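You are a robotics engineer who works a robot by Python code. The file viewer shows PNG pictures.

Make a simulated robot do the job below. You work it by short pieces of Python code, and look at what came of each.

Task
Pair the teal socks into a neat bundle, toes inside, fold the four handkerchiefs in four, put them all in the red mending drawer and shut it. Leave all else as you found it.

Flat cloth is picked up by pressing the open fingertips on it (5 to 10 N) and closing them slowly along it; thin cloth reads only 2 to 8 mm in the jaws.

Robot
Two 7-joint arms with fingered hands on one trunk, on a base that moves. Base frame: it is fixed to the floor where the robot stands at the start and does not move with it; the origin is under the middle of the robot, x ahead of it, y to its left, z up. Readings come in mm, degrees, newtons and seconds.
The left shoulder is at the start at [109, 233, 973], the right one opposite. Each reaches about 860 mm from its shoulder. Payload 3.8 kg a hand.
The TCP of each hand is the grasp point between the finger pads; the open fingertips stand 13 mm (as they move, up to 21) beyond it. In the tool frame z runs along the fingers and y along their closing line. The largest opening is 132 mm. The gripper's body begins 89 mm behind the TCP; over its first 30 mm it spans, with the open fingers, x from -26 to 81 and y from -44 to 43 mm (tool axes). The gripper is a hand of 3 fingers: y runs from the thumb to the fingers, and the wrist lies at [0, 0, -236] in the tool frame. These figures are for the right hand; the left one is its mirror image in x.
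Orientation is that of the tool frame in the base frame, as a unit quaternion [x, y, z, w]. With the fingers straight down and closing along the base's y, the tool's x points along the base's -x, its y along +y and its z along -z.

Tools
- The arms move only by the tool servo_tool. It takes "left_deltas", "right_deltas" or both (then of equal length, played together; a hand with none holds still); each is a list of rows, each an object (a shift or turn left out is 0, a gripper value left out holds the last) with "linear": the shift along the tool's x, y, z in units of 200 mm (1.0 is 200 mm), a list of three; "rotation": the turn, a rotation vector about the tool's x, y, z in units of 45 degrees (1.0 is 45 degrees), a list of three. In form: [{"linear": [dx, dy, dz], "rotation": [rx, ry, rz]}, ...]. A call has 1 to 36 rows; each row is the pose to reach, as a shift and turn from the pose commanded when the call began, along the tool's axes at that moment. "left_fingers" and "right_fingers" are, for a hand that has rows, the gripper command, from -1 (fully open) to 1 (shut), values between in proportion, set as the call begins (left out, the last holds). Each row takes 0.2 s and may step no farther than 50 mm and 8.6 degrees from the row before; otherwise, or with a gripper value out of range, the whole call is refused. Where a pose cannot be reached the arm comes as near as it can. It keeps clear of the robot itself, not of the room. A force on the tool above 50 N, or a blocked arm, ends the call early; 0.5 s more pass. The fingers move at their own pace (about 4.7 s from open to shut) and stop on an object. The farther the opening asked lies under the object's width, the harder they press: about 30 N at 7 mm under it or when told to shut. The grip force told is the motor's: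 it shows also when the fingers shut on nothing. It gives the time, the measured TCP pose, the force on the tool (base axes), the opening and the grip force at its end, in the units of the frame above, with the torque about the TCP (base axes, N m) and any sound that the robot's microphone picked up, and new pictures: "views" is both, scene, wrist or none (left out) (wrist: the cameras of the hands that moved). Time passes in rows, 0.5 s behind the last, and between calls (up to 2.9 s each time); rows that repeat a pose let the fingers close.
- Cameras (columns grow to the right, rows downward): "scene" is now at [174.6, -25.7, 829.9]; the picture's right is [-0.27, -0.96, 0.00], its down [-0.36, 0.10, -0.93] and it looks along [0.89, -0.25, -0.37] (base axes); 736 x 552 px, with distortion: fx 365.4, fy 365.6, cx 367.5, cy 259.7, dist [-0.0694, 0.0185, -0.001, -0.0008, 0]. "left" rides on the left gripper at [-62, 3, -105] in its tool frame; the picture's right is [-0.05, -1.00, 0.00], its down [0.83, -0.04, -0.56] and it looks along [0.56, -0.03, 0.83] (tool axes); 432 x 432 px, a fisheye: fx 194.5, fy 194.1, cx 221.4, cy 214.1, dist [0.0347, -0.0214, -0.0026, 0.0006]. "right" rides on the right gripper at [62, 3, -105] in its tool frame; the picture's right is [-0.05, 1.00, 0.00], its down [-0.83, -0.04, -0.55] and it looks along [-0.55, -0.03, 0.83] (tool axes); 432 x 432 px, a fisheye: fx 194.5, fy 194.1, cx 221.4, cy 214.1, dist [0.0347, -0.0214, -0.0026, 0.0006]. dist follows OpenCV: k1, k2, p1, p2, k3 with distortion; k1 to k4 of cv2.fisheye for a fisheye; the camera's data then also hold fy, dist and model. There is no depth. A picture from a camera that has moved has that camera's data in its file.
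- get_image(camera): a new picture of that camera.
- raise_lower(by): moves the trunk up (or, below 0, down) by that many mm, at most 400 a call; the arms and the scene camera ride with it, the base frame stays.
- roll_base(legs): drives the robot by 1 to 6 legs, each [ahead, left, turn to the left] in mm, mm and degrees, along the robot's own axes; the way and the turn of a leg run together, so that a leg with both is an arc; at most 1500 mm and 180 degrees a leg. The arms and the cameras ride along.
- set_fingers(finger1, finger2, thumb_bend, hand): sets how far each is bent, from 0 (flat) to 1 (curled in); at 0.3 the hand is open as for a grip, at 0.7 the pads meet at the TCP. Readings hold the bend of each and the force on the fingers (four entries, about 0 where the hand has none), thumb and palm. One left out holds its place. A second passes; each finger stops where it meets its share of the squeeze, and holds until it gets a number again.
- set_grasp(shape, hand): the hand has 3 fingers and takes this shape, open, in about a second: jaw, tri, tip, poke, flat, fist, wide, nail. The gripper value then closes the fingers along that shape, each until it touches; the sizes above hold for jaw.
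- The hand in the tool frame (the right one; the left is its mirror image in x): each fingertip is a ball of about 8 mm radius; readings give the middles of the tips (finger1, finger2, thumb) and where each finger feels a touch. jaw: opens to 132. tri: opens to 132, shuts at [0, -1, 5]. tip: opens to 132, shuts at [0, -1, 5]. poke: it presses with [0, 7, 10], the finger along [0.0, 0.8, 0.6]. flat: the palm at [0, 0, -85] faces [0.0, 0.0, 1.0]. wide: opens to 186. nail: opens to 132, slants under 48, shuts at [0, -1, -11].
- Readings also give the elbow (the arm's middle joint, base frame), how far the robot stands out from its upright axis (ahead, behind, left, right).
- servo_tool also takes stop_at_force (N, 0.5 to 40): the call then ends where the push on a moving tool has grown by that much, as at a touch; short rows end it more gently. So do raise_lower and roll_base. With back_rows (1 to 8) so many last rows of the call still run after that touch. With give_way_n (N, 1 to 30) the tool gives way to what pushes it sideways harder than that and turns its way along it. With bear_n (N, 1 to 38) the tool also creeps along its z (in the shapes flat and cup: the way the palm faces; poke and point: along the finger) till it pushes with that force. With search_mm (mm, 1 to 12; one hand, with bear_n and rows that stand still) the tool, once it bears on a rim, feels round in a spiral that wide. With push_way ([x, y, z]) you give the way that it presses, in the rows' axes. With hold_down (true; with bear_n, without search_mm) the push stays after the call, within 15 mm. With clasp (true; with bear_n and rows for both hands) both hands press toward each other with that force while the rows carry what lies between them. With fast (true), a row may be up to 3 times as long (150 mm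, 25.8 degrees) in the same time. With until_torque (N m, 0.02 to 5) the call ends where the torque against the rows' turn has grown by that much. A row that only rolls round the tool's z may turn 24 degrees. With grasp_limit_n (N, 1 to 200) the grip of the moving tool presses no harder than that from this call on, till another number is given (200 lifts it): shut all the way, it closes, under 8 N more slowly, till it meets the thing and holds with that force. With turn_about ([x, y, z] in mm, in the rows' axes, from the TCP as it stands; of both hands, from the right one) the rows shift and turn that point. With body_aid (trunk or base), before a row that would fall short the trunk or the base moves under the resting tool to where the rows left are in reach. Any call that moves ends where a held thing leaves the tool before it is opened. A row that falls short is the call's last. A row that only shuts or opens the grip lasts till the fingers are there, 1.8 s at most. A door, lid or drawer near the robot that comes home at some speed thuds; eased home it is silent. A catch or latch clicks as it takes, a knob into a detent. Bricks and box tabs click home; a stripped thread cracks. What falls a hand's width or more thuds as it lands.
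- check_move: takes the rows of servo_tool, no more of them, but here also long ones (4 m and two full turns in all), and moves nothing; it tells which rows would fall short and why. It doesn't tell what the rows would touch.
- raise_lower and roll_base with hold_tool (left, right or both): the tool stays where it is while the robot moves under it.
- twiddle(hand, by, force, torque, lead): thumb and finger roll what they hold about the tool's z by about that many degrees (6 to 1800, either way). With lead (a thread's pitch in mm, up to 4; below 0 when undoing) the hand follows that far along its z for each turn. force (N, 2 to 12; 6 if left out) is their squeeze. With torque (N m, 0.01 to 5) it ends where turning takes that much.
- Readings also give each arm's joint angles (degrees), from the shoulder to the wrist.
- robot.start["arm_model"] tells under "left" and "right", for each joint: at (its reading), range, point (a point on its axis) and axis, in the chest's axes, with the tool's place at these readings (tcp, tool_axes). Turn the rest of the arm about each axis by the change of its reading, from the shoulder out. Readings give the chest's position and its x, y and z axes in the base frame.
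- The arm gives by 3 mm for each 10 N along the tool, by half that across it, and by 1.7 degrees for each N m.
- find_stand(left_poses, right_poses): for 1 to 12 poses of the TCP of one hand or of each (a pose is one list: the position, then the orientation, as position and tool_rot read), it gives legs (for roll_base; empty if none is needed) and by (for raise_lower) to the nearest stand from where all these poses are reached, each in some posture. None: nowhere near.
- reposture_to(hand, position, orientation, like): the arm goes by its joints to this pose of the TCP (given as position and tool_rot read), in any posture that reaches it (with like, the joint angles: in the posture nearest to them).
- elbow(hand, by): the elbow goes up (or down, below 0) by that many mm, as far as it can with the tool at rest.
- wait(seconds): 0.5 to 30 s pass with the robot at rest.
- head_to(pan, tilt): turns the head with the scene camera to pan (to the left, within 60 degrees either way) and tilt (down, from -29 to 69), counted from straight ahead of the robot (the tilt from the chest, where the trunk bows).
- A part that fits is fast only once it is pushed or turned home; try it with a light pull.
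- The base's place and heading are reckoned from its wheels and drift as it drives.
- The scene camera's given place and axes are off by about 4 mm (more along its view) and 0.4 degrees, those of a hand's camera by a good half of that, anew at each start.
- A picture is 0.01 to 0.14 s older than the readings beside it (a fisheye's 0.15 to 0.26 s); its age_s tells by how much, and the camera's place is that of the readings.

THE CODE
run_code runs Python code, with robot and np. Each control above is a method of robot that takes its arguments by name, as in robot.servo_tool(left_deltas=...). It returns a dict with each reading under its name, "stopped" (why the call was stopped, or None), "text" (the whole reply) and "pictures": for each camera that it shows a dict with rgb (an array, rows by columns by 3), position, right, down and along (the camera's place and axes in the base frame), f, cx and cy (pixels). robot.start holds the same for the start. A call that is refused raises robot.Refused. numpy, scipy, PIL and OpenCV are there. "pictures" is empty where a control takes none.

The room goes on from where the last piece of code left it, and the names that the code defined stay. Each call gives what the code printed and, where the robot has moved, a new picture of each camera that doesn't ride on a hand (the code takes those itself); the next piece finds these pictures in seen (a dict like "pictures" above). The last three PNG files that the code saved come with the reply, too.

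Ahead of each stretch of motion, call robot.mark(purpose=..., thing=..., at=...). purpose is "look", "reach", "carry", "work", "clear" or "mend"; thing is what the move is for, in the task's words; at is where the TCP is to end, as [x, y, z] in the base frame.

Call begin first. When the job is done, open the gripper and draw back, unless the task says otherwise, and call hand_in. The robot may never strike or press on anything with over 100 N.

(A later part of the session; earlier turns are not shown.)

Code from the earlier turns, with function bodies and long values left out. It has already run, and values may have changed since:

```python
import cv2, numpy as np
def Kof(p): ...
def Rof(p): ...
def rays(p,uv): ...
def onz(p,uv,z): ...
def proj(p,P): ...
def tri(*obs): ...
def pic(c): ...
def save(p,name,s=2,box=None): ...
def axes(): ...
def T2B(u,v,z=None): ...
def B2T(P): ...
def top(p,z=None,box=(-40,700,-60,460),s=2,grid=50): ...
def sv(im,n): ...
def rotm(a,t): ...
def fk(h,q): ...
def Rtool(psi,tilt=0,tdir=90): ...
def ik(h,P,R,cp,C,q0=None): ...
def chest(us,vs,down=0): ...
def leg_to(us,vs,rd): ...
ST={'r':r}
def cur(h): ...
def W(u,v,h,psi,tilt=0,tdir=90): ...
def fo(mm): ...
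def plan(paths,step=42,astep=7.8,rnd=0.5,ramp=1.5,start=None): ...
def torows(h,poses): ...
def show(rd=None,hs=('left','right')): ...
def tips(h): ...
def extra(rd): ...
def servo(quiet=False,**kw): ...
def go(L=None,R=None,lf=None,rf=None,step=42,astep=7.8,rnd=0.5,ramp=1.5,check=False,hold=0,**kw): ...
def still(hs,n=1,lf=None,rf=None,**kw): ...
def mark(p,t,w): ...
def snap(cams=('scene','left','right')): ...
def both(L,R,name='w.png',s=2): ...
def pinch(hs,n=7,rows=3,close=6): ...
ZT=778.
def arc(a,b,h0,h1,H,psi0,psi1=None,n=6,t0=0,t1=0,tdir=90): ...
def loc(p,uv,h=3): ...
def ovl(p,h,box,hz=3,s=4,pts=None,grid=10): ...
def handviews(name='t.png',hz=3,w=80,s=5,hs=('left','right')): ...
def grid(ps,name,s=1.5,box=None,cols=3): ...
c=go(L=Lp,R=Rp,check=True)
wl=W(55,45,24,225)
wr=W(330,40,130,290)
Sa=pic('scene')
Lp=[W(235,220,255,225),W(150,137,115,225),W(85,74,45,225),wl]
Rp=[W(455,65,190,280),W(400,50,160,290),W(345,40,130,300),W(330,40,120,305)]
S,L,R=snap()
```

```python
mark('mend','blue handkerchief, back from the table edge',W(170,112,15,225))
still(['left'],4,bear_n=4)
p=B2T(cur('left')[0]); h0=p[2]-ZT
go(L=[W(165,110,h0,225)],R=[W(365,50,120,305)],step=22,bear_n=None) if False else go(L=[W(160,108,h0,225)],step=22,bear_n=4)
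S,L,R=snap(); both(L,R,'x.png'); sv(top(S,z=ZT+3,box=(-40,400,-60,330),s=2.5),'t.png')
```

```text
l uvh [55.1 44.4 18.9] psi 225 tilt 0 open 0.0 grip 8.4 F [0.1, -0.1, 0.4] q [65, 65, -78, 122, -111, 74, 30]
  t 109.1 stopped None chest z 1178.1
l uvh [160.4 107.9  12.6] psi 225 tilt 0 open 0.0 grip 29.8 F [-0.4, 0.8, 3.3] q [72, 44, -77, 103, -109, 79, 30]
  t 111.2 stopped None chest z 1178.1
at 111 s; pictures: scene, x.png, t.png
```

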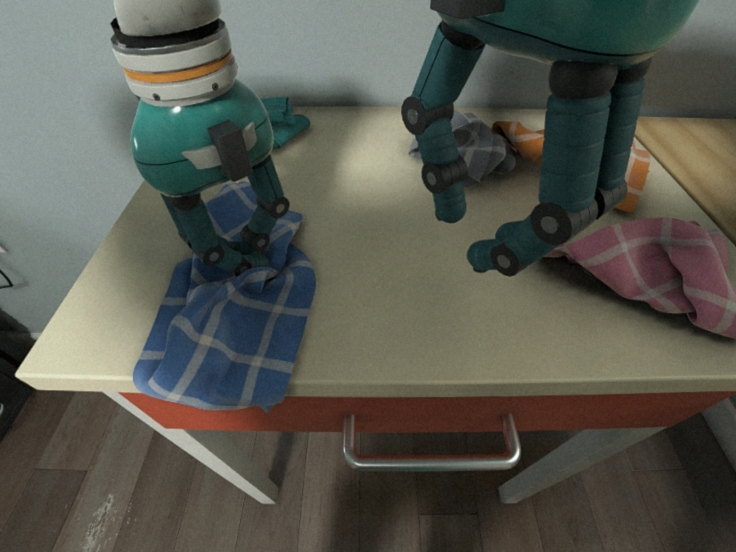

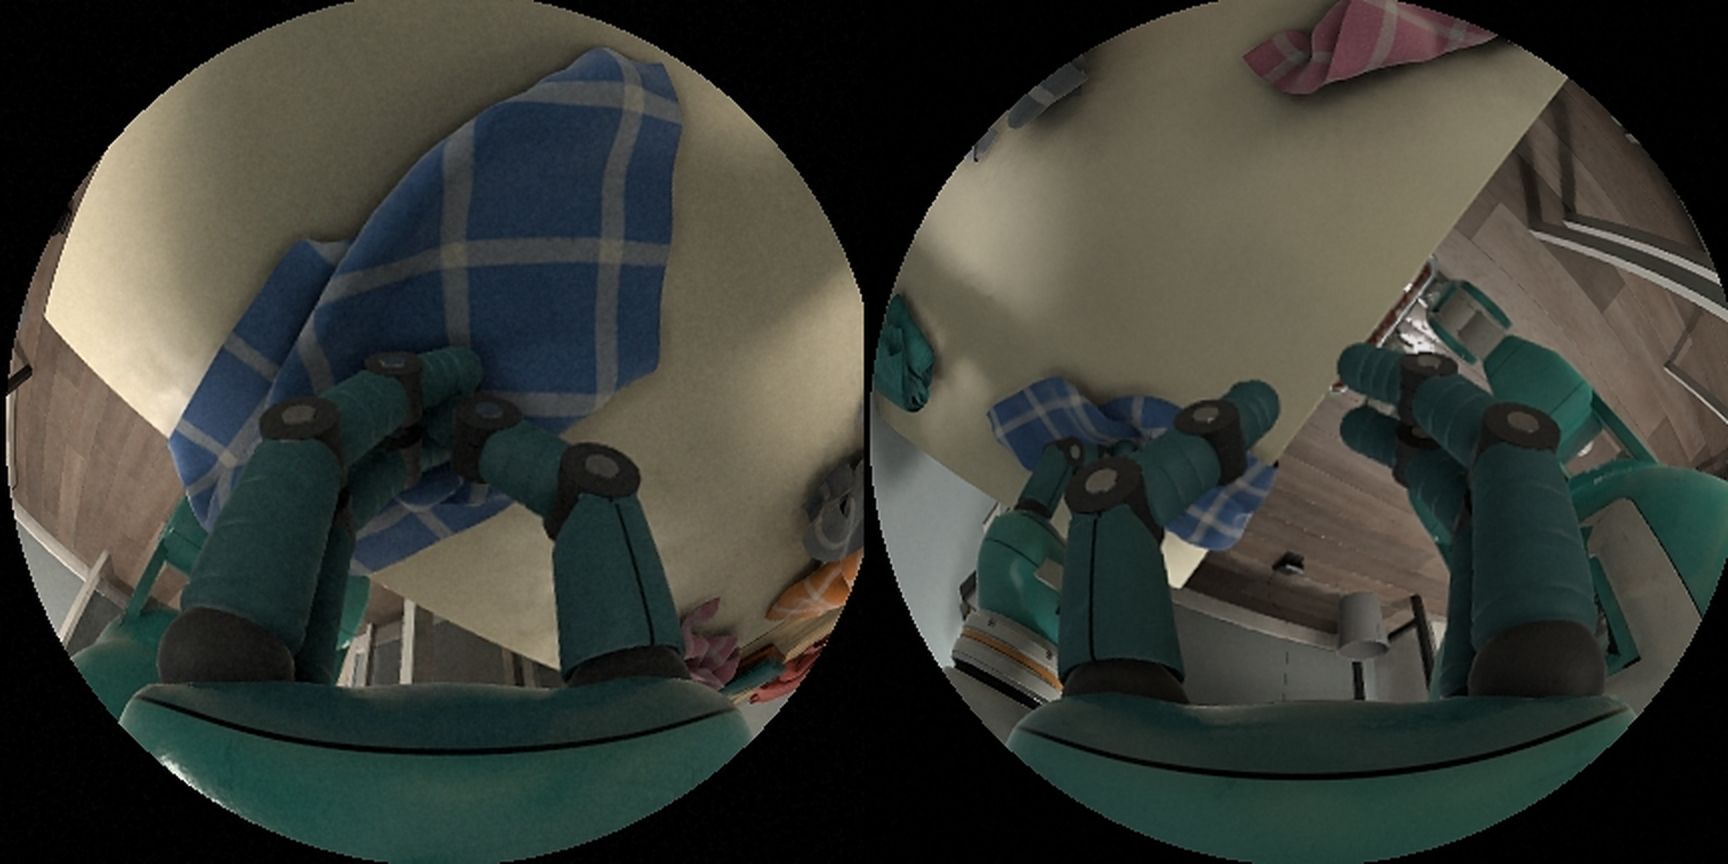

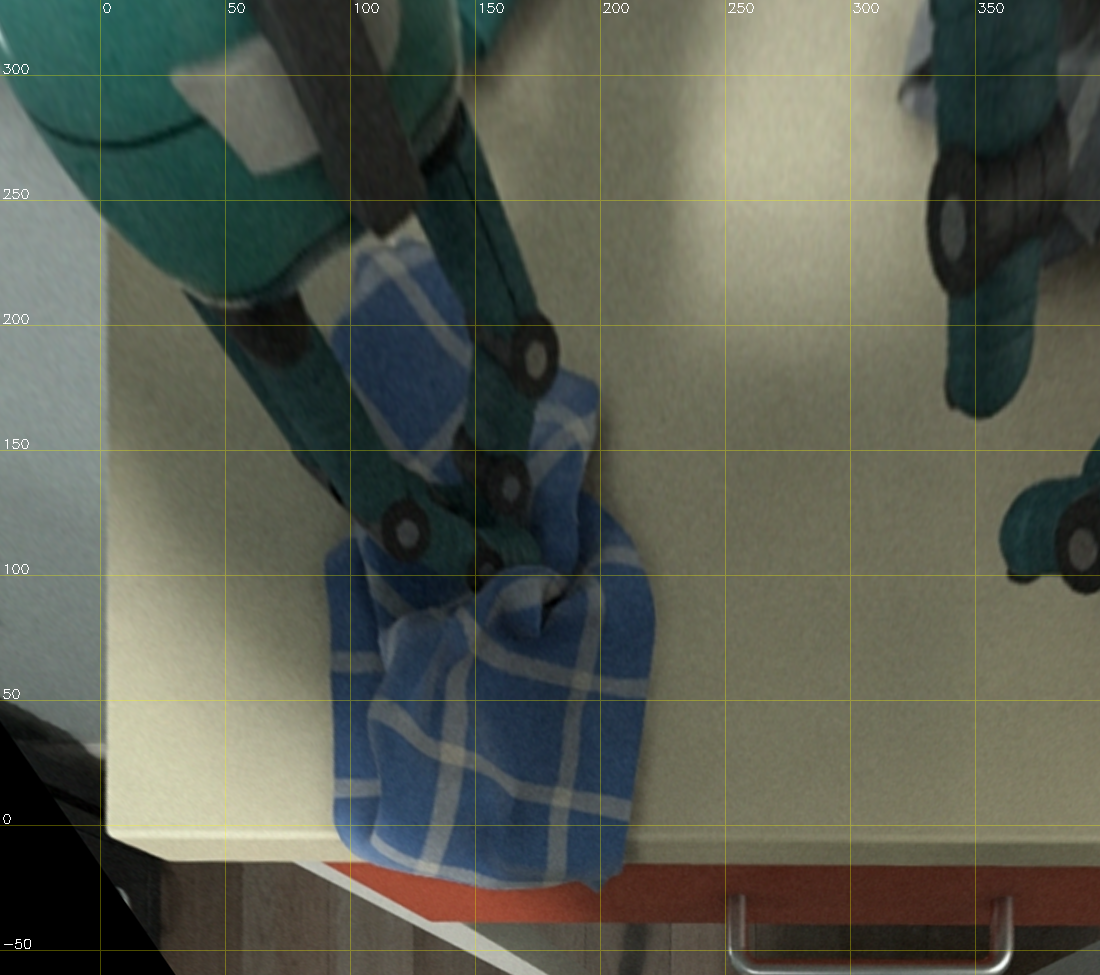

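```python
def enh(im,g=1.0):
    im=im.astype(float); lo,hi=np.percentile(im,[0.5,99.5]); return (np.clip((im-lo)/(hi-lo),0,1)**g*255).astype(np.uint8)
save(enh(Sa['rgb'][200:445,5:215]),'a.png',5); save(enh(S['rgb'][170:420,120:330],0.8),'b.png',5)
sv(top(L,z=ZT+3,box=(40,280,-40,270),s=3.5),'t.png')
```

```text
at 111 s; pictures: a.png, b.png, t.png
```

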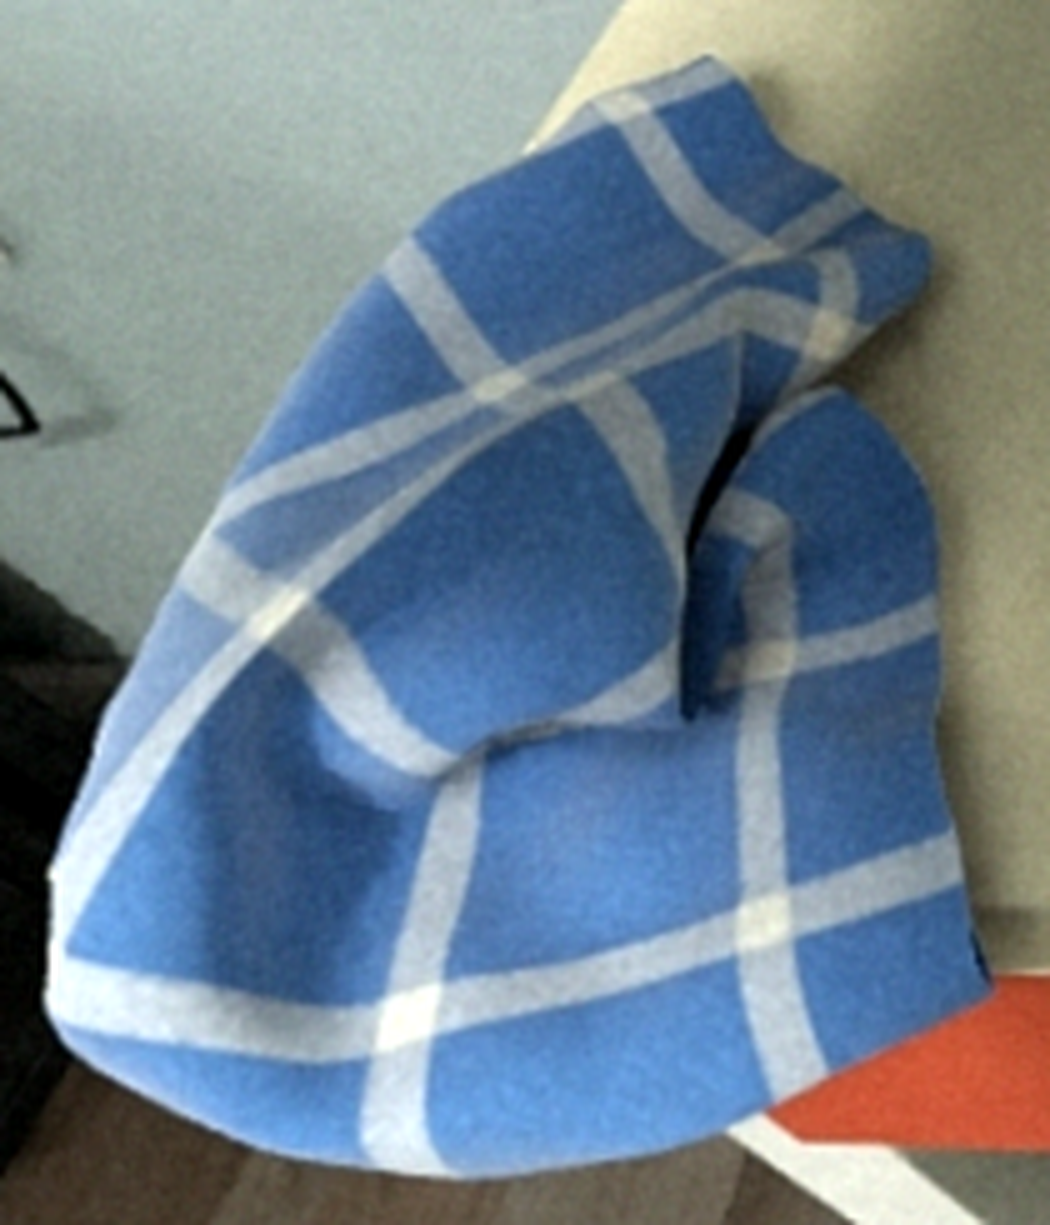

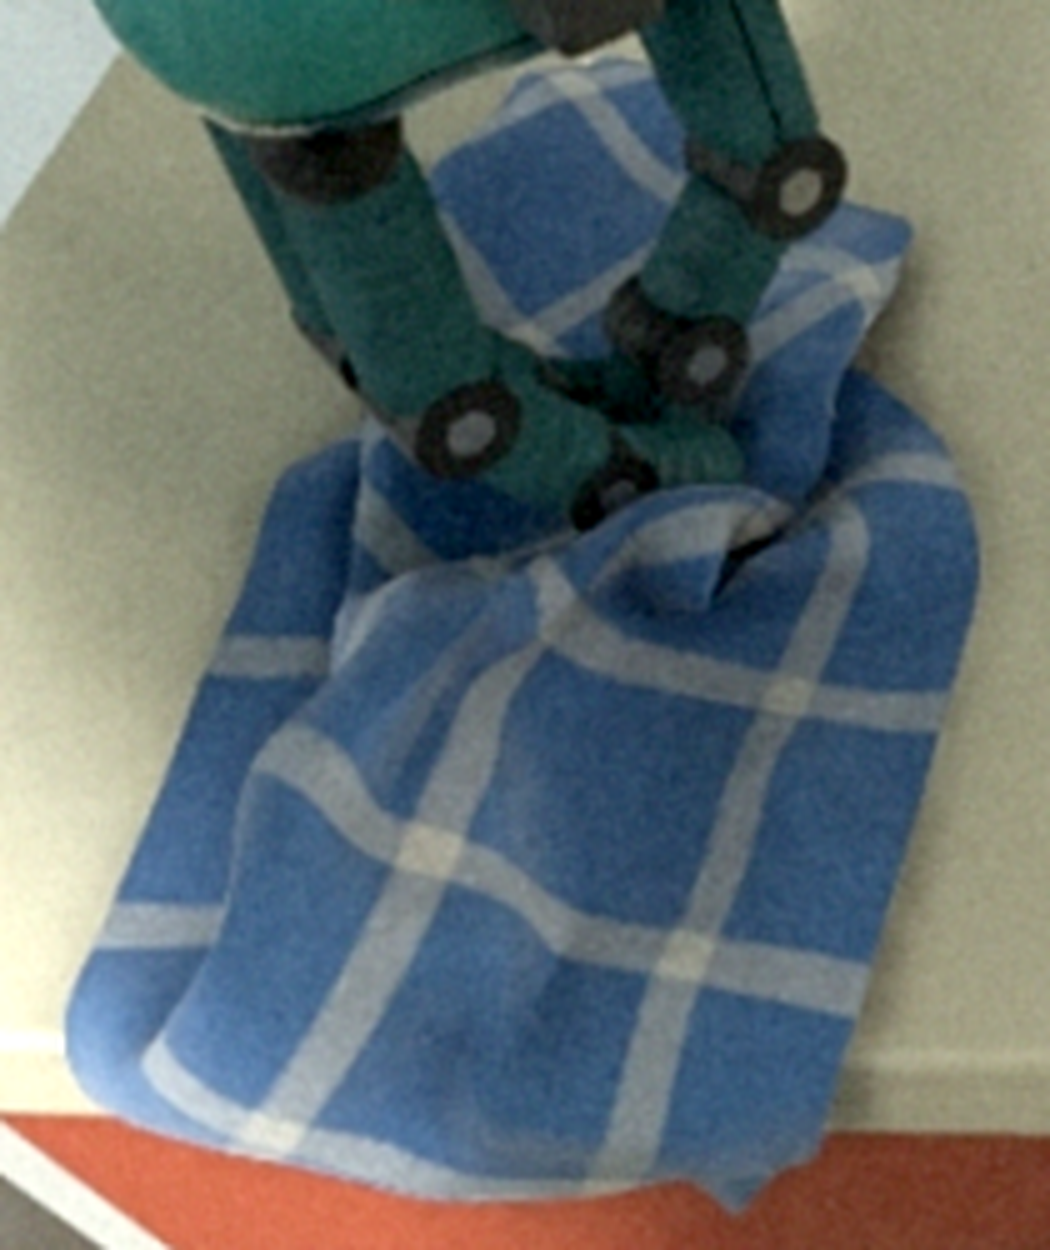

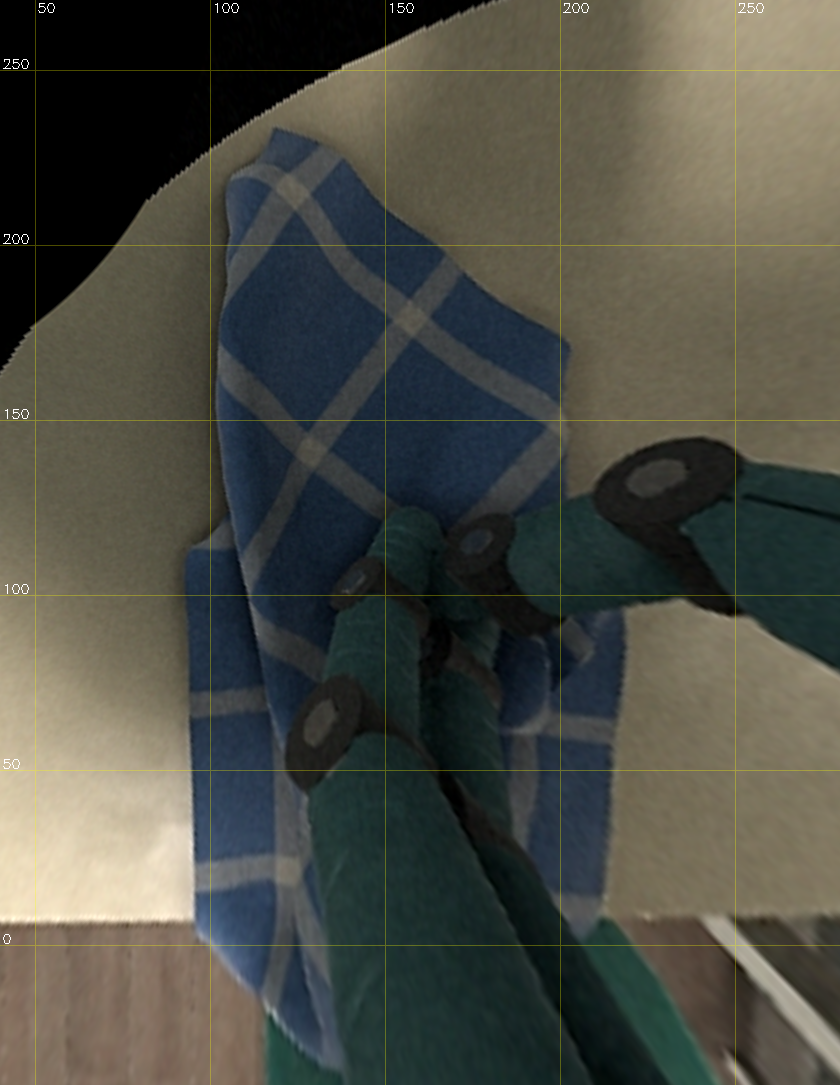

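```python
wl=W(128,204.5,20,290)
mark('mend','far corner of the blue handkerchief',wl)
go(L=[W(160,108,30,225)],quiet=True,ramp=1,step=20)
go(L=[W(155,125,58,238),W(130,198,50,286),wl],lf=31,step=[25,25,15])
still(['left'],4,bear_n=8)
La=pic('left')
still(['left'],2,lf=0,bear_n=8)
Lb=pic('left')
go(L=[W(131,204,50,290),W(150,200,140,288)],step=[20,30])
S,L,R=snap(); grid([La,Lb,L],'w.png',3,(110,90,330,300))
```

```text
l uvh [127.5 205.   20.5] psi 290 tilt 0 open 32.2 grip 0.1 F [0.0, 0.2, 0.5] q [72, 41, -69, 82, -106, 81, 75]
  t 115.0 stopped None chest z 1178.1
l uvh [127.9 204.8  12.5] psi 290 tilt 0 open 32.8 grip 0.1 F [-0.8, 0.2, 8.4] q [71, 40, -69, 81, -106, 80, 75]
  t 116.2 stopped None chest z 1178.1
l uvh [127.8 205.9  12.7] psi 290 tilt 0 open 0.0 grip 29.9 F [-1.2, 0.3, 8.0] q [71, 40, -69, 81, -107, 80, 75]
  t 119.2 stopped None chest z 1178.1
l uvh [149.1 199.3 137.3] psi 288 tilt 1 open 0.0 grip 29.5 F [0.2, 0.3, -0.1] q [81, 44, -64, 89, -98, 92, 78]
  t 120.9 stopped None chest z 1177.8
at 121 s; pictures: scene, w.png
```

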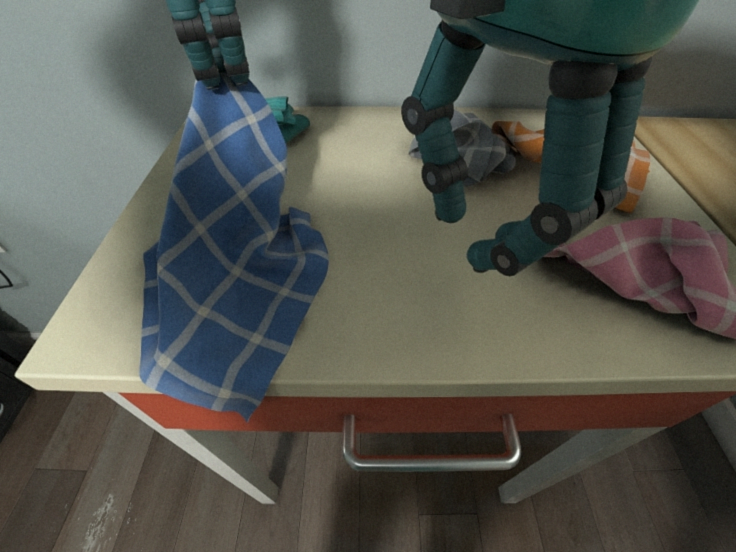

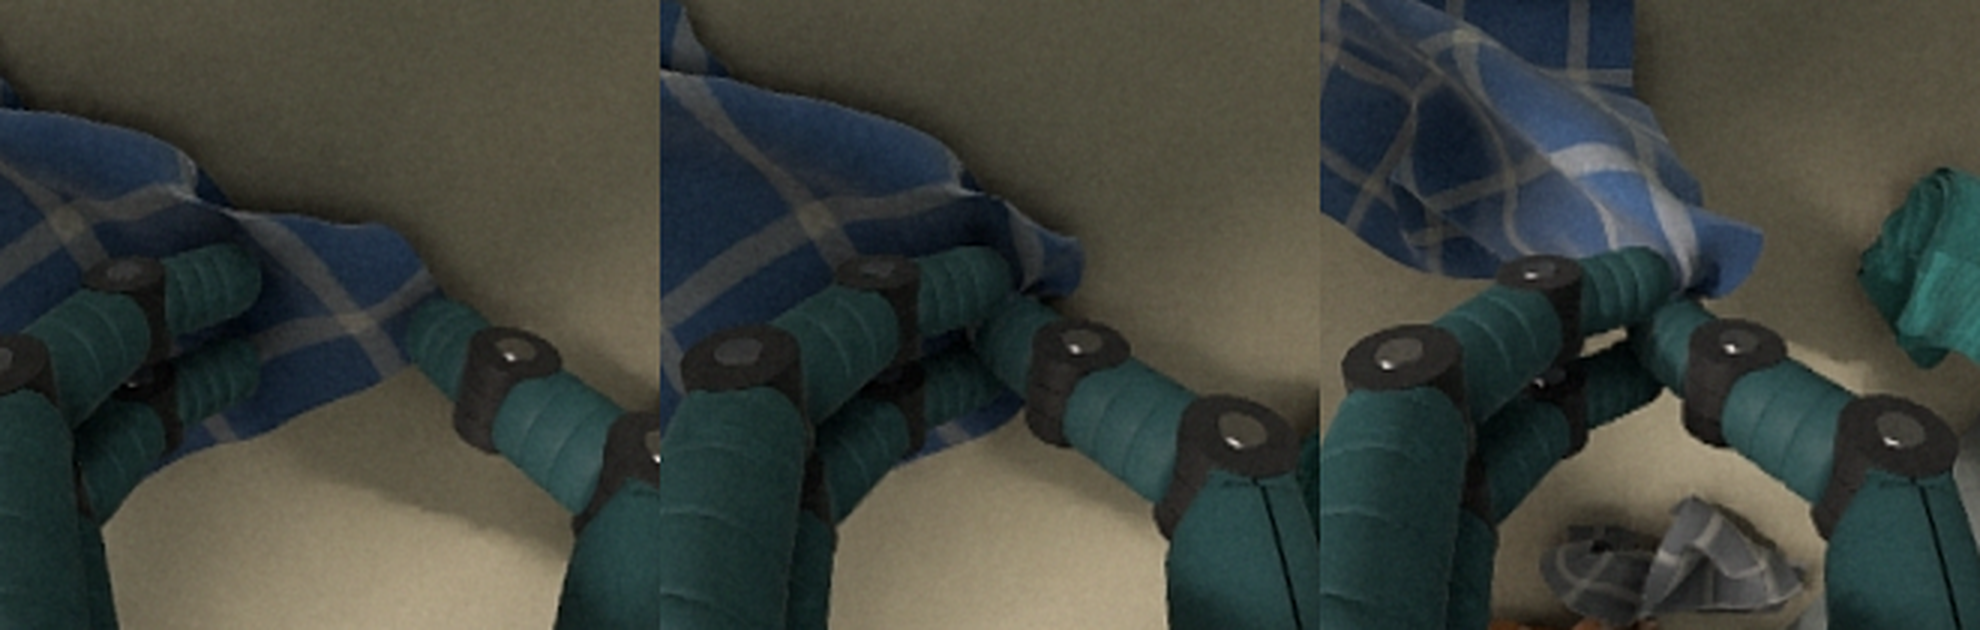

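```python
save(enh(S['rgb'][170:300,230:350],0.8),'a.png',8); save(enh(R['rgb'][150:290,30:200],0.8),'b.png',6); save(enh(L['rgb'][20:220,60:260],0.8),'c.png',5)
print(loc(S,[(290,208),(308,212),(328,262)]))
```

```text
[[185.4 185.8]
 [205.3 179.2]
 [231.1 109.3]]
at 121 s; pictures: a.png, b.png, c.png
```

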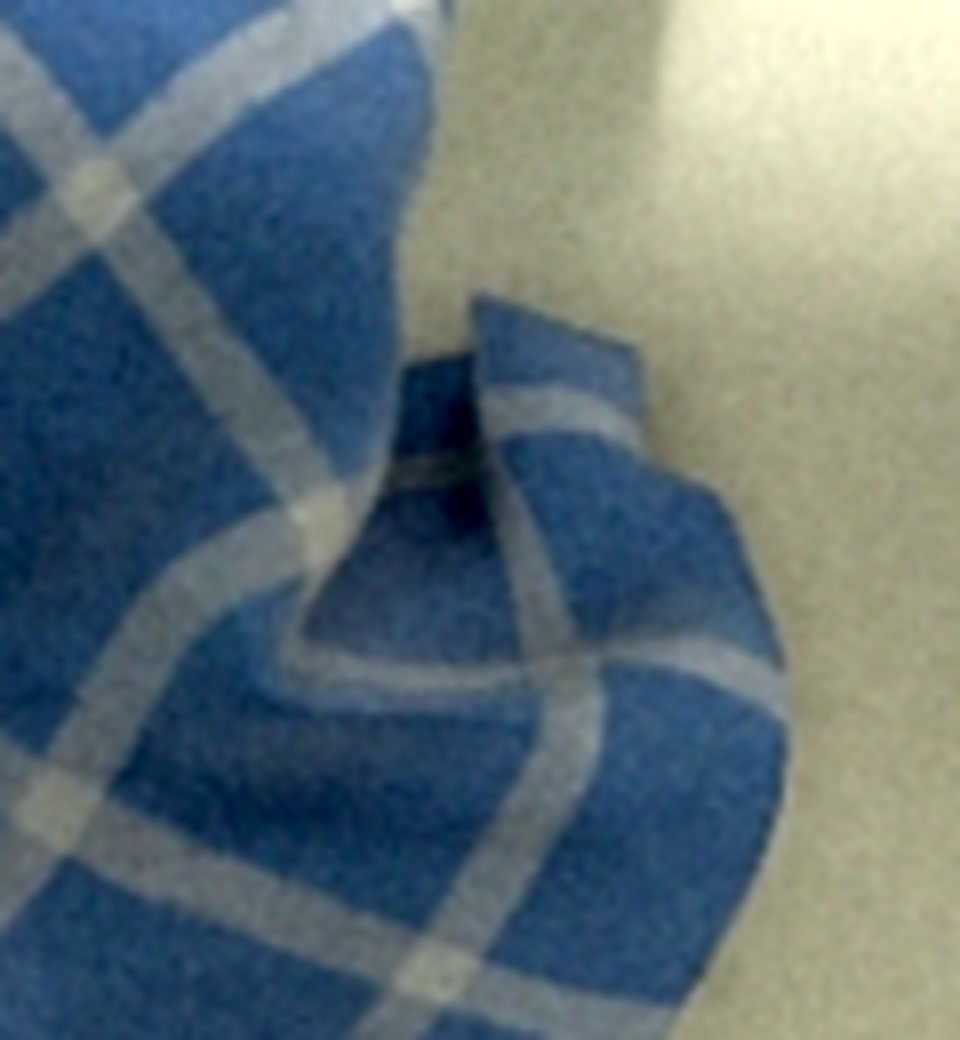

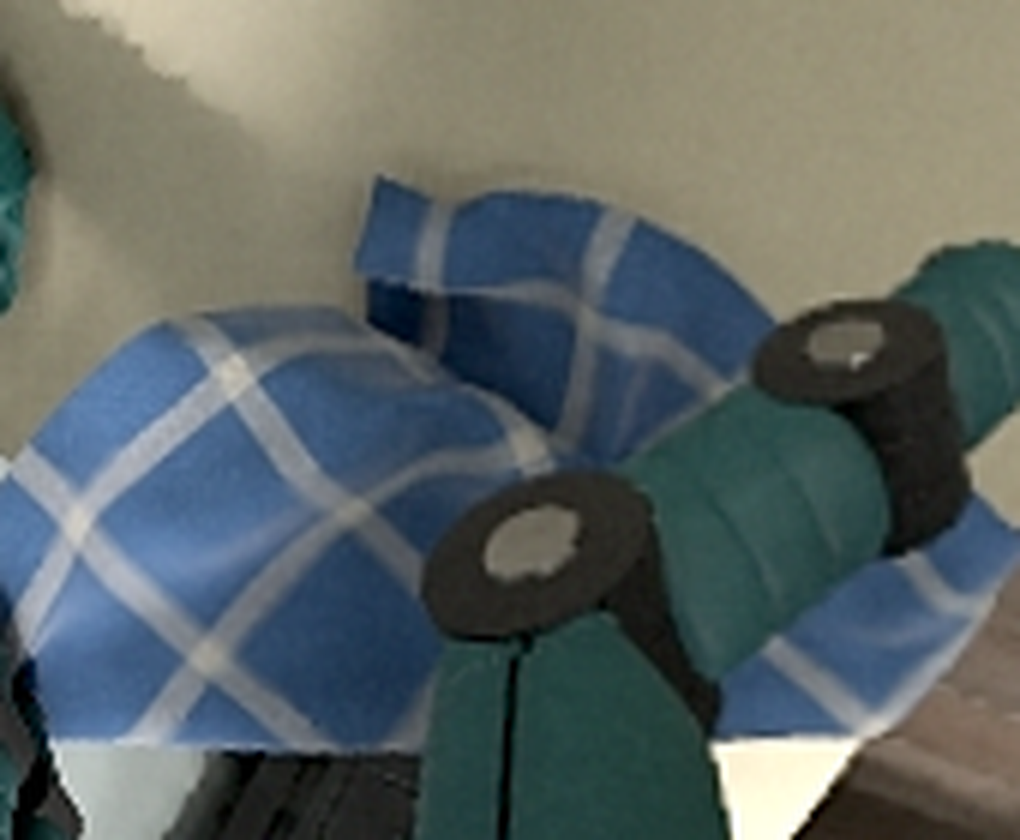

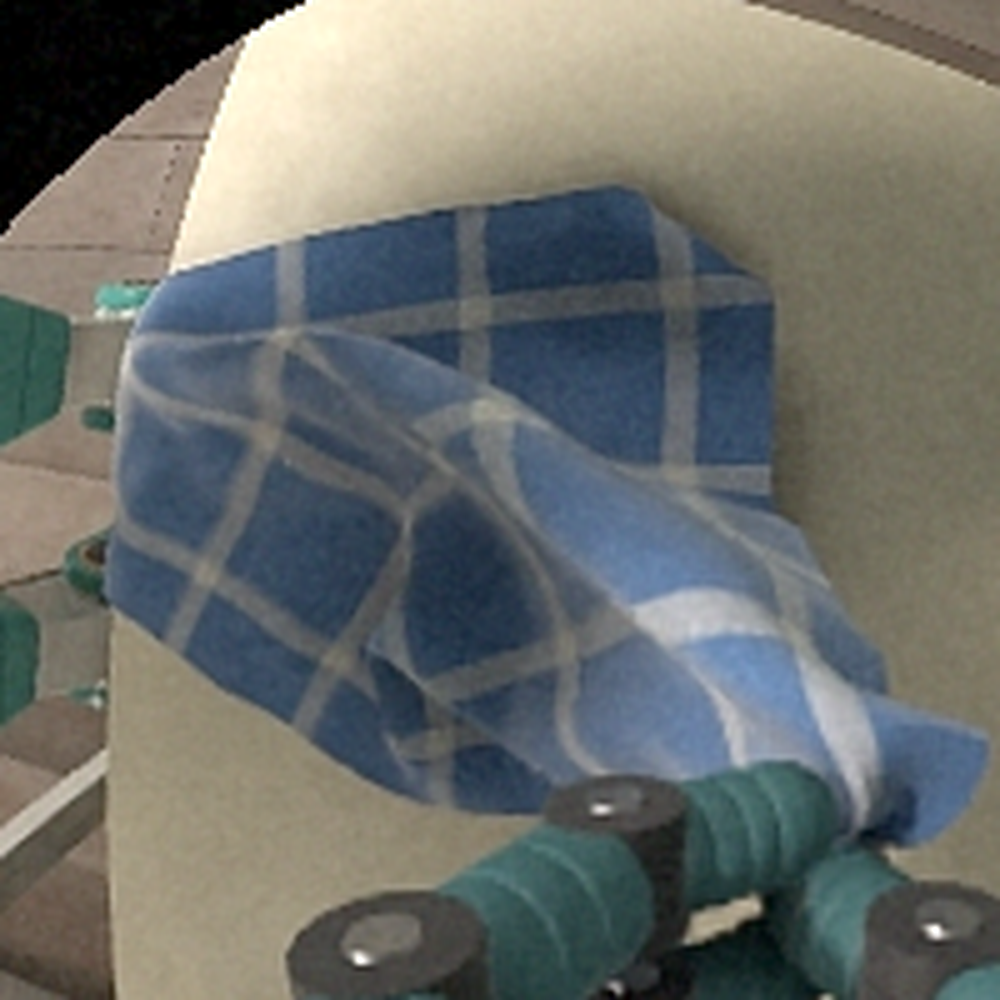

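```python
wl=W(35,185,105,290); wr=W(200,160,65,350)
mark('reach','second corner of the blue handkerchief',wr)
go(L=[W(80,192,125,290),wl],R=[W(280,105,100,328),wr],rf=32,step=25)
S,L,R=snap(); both(L,R,'x.png'); handviews(hs=('right',),hz=3)
```

```text
l uvh [ 34.6 185.2 104.1] psi 290 tilt 0 open 0.0 grip 30.4 F [0.4, 0.0, -0.1] q [72, 59, -62, 96, -98, 87, 71]
r uvh [200.3 160.4  65.4] psi 350 tilt 0 open 31.0 grip 0.0 F [-0.2, 0.4, 0.6] q [88, 16, -77, 72, -100, 82, -7]
  t 123.5 stopped None chest z 1177.8
at 123 s; pictures: scene, x.png, t.png
```

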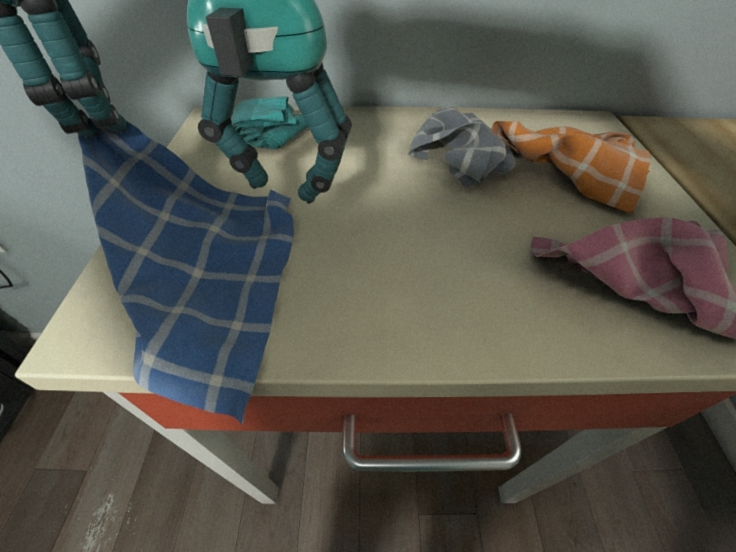

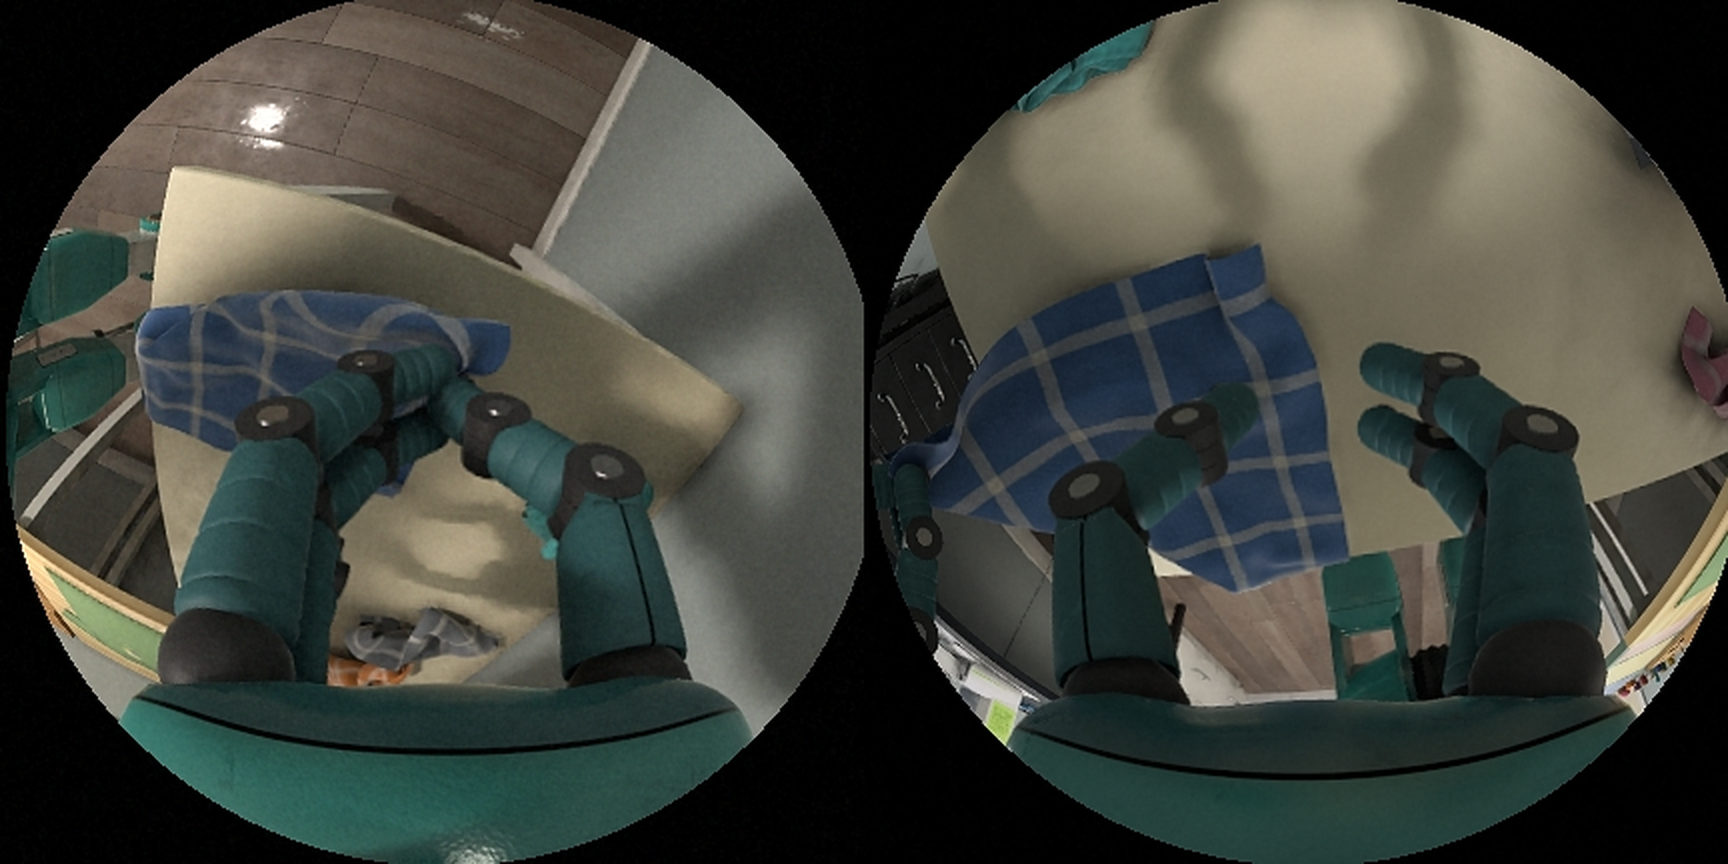

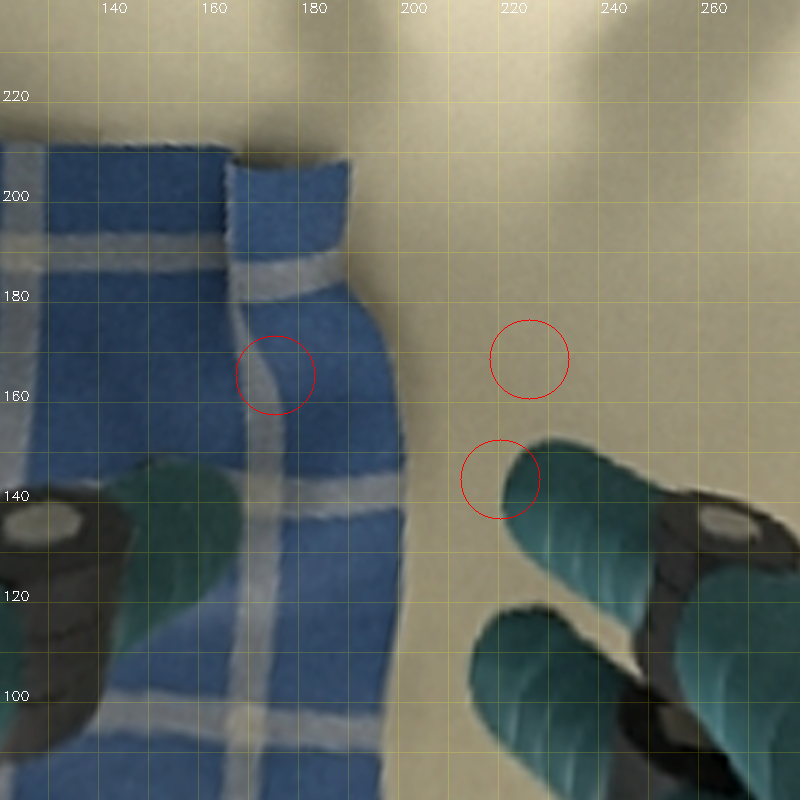

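```python
wr=W(172,196,22,358)
go(R=[W(176,192,45,357),wr],step=[22,15])
still(['right'],4,bear_n=8,quiet=True)
Ra=pic('right')
still(['right'],2,rf=0,bear_n=8)
Rb=pic('right')
mark('work','spread the blue handkerchief',W(45,200,200,300))
go(L=[W(38,188,110,291),W(45,200,170,300)],R=[W(182,197,50,358),W(235,200,170,358)],step=[20,30])
S,L,R=snap(); grid([Ra,Rb,R],'w.png',3,(110,90,330,300)); both(L,R,'x.png')
```

```text
r uvh [172.7 195.8  21.7] psi 358 tilt 0 open 31.0 grip 0.0 F [-0.1, 0.4, 0.5] q [87, 4, -79, 47, -100, 78, -27]
  t 124.9 stopped None chest z 1177.8
r uvh [171.2 196.7  16. ] psi 358 tilt 0 open 0.0 grip 29.4 F [-0.8, -0.2, 8.4] q [87, 4, -79, 46, -100, 77, -28]
  t 129.3 stopped None chest z 1178.1
l uvh [ 45.8 200.  170.3] psi 300 tilt 0 open 0.0 grip 30.2 F [1.1, -2.2, -0.4] q [78, 58, -60, 93, -94, 94, 81]
r uvh [235.4 199.7 167.3] psi 358 tilt 0 open 0.0 grip 30.2 F [-0.9, 3.1, 0.2] q [96, 23, -72, 71, -92, 90, -22]
  t 131.3 stopped None chest z 1177.9
at 132 s; pictures: scene, w.png, x.png
```

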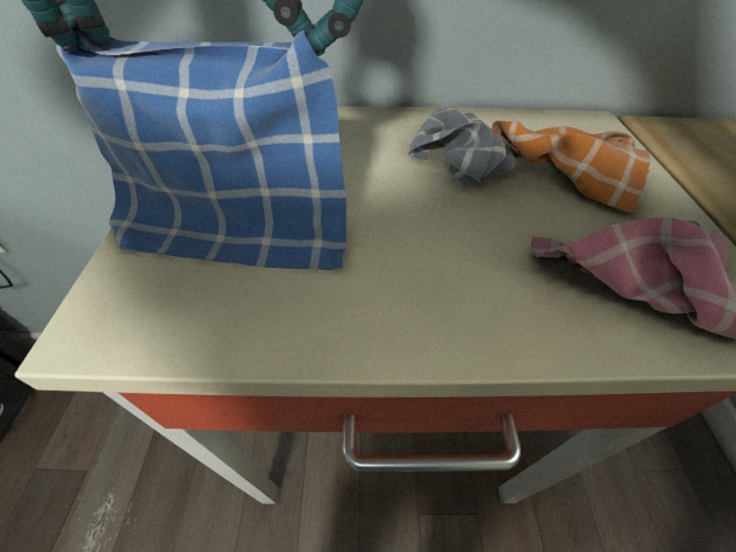

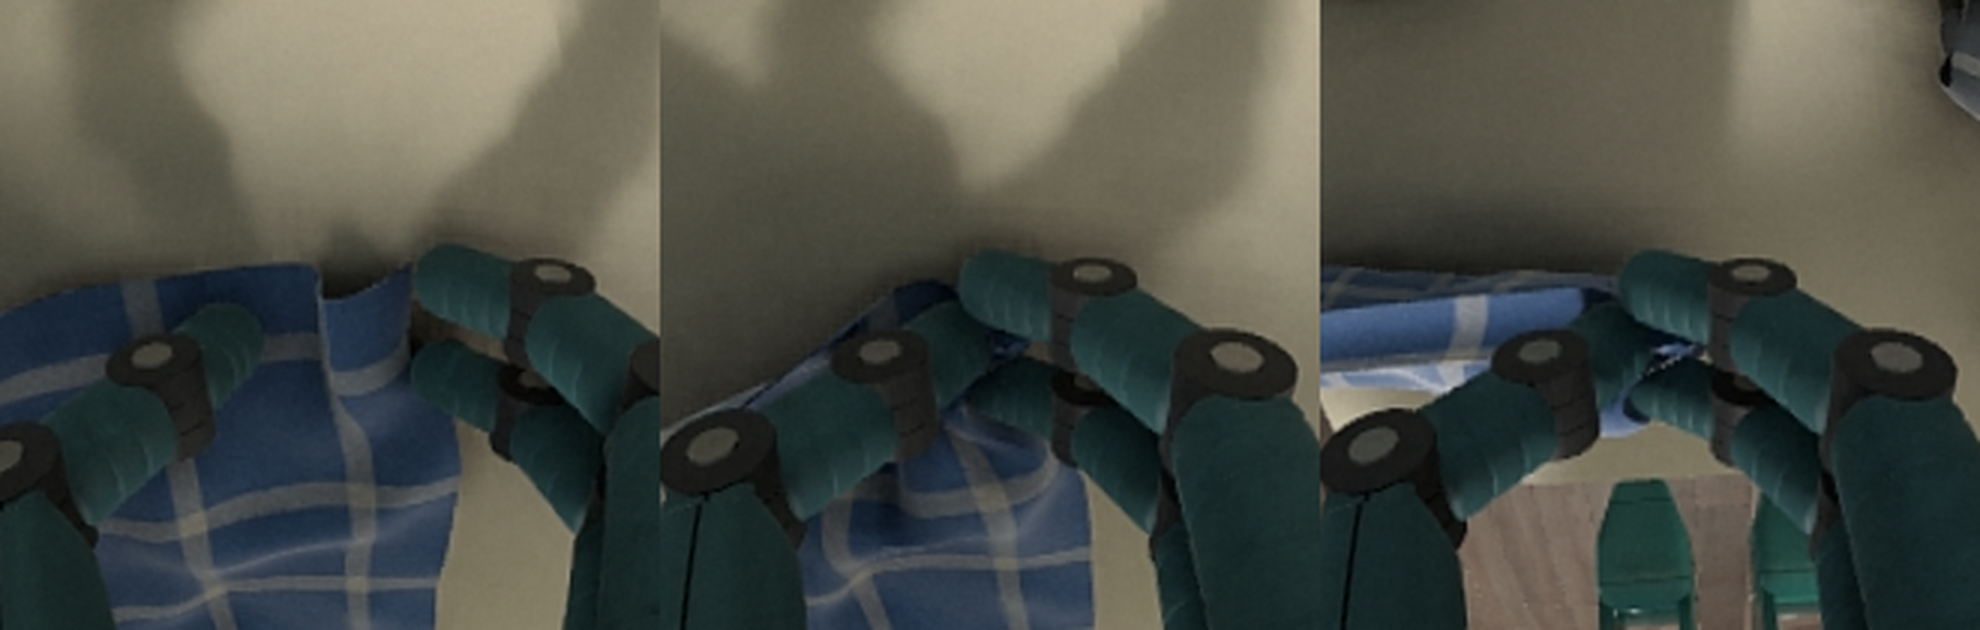

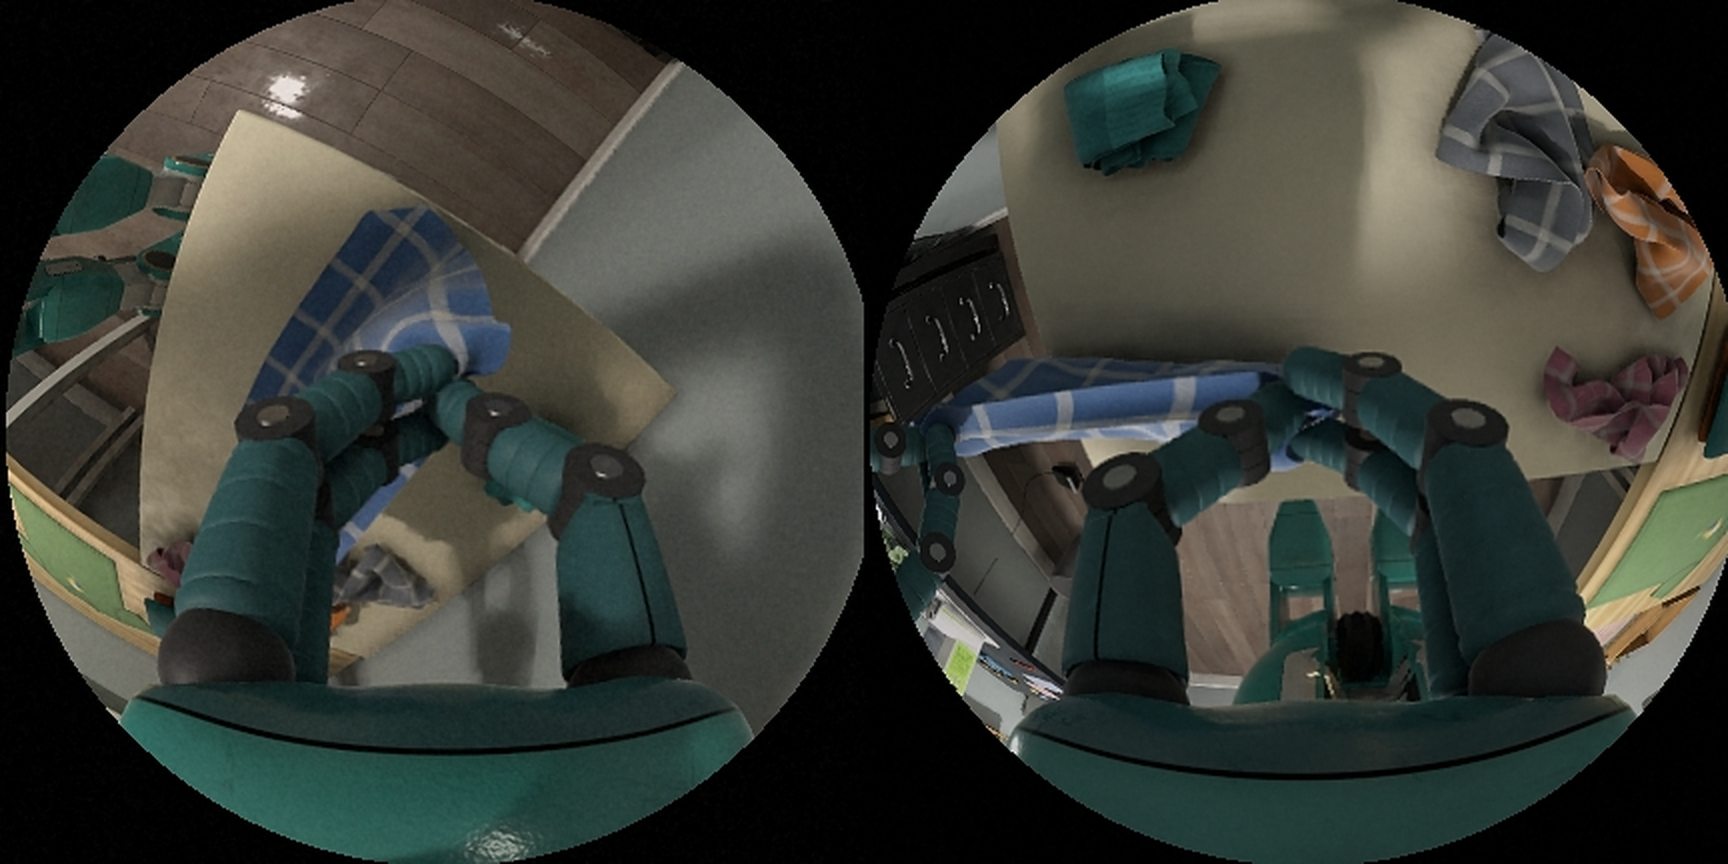

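```python
def held(hs=('left','right')):
    ok=all(ST['r'][h+'_finger_force']>15 for h in hs)
    if not ok: raise RuntimeError('grip lost')
def pair(uL,uR,pts,psL,psR,**kw):
    return go(L=[W(uL,v,h-3,psL) for v,h in pts],R=[W(uR,v,h,psR) for v,h in pts],**kw)
mark('work','lay the blue handkerchief down',W(48,120,100,325))
pair(48,231,[(225,235),(262,268)],325,358,step=30); held()
Sa,La,Ra=snap()
pair(48,231,[(240,225),(185,160),(125,105)],325,358,step=28); held()
S,L,R=snap(); both(L,R,'x.png'); save(Sa,'s.png',1.5)
```

```text
l uvh [ 47.4 261.6 264.4] psi 325 tilt 0 open 0.0 grip 30.1 F [0.4, -0.6, -0.5] q [91, 51, -58, 72, -92, 103, 95]
r uvh [231.2 261.5 267.6] psi 358 tilt 0 open 0.0 grip 30.1 F [-0.6, 1.6, 0.1] q [108, 15, -69, 40, -88, 98, -40]
  t 133.7 stopped None chest z 1177.9
l uvh [ 48.3 125.7 102.3] psi 325 tilt 0 open 0.0 grip 30.4 F [0.7, -0.1, -0.2] q [68, 63, -61, 111, -100, 88, 116]
r uvh [230.1 126.1 104.2] psi 358 tilt 0 open 0.0 grip 29.8 F [-0.3, 0.9, 0.4] q [89, 25, -76, 89, -98, 86, -6]
  t 136.5 stopped None chest z 1177.1
at 136 s; pictures: scene, x.png, s.png
```

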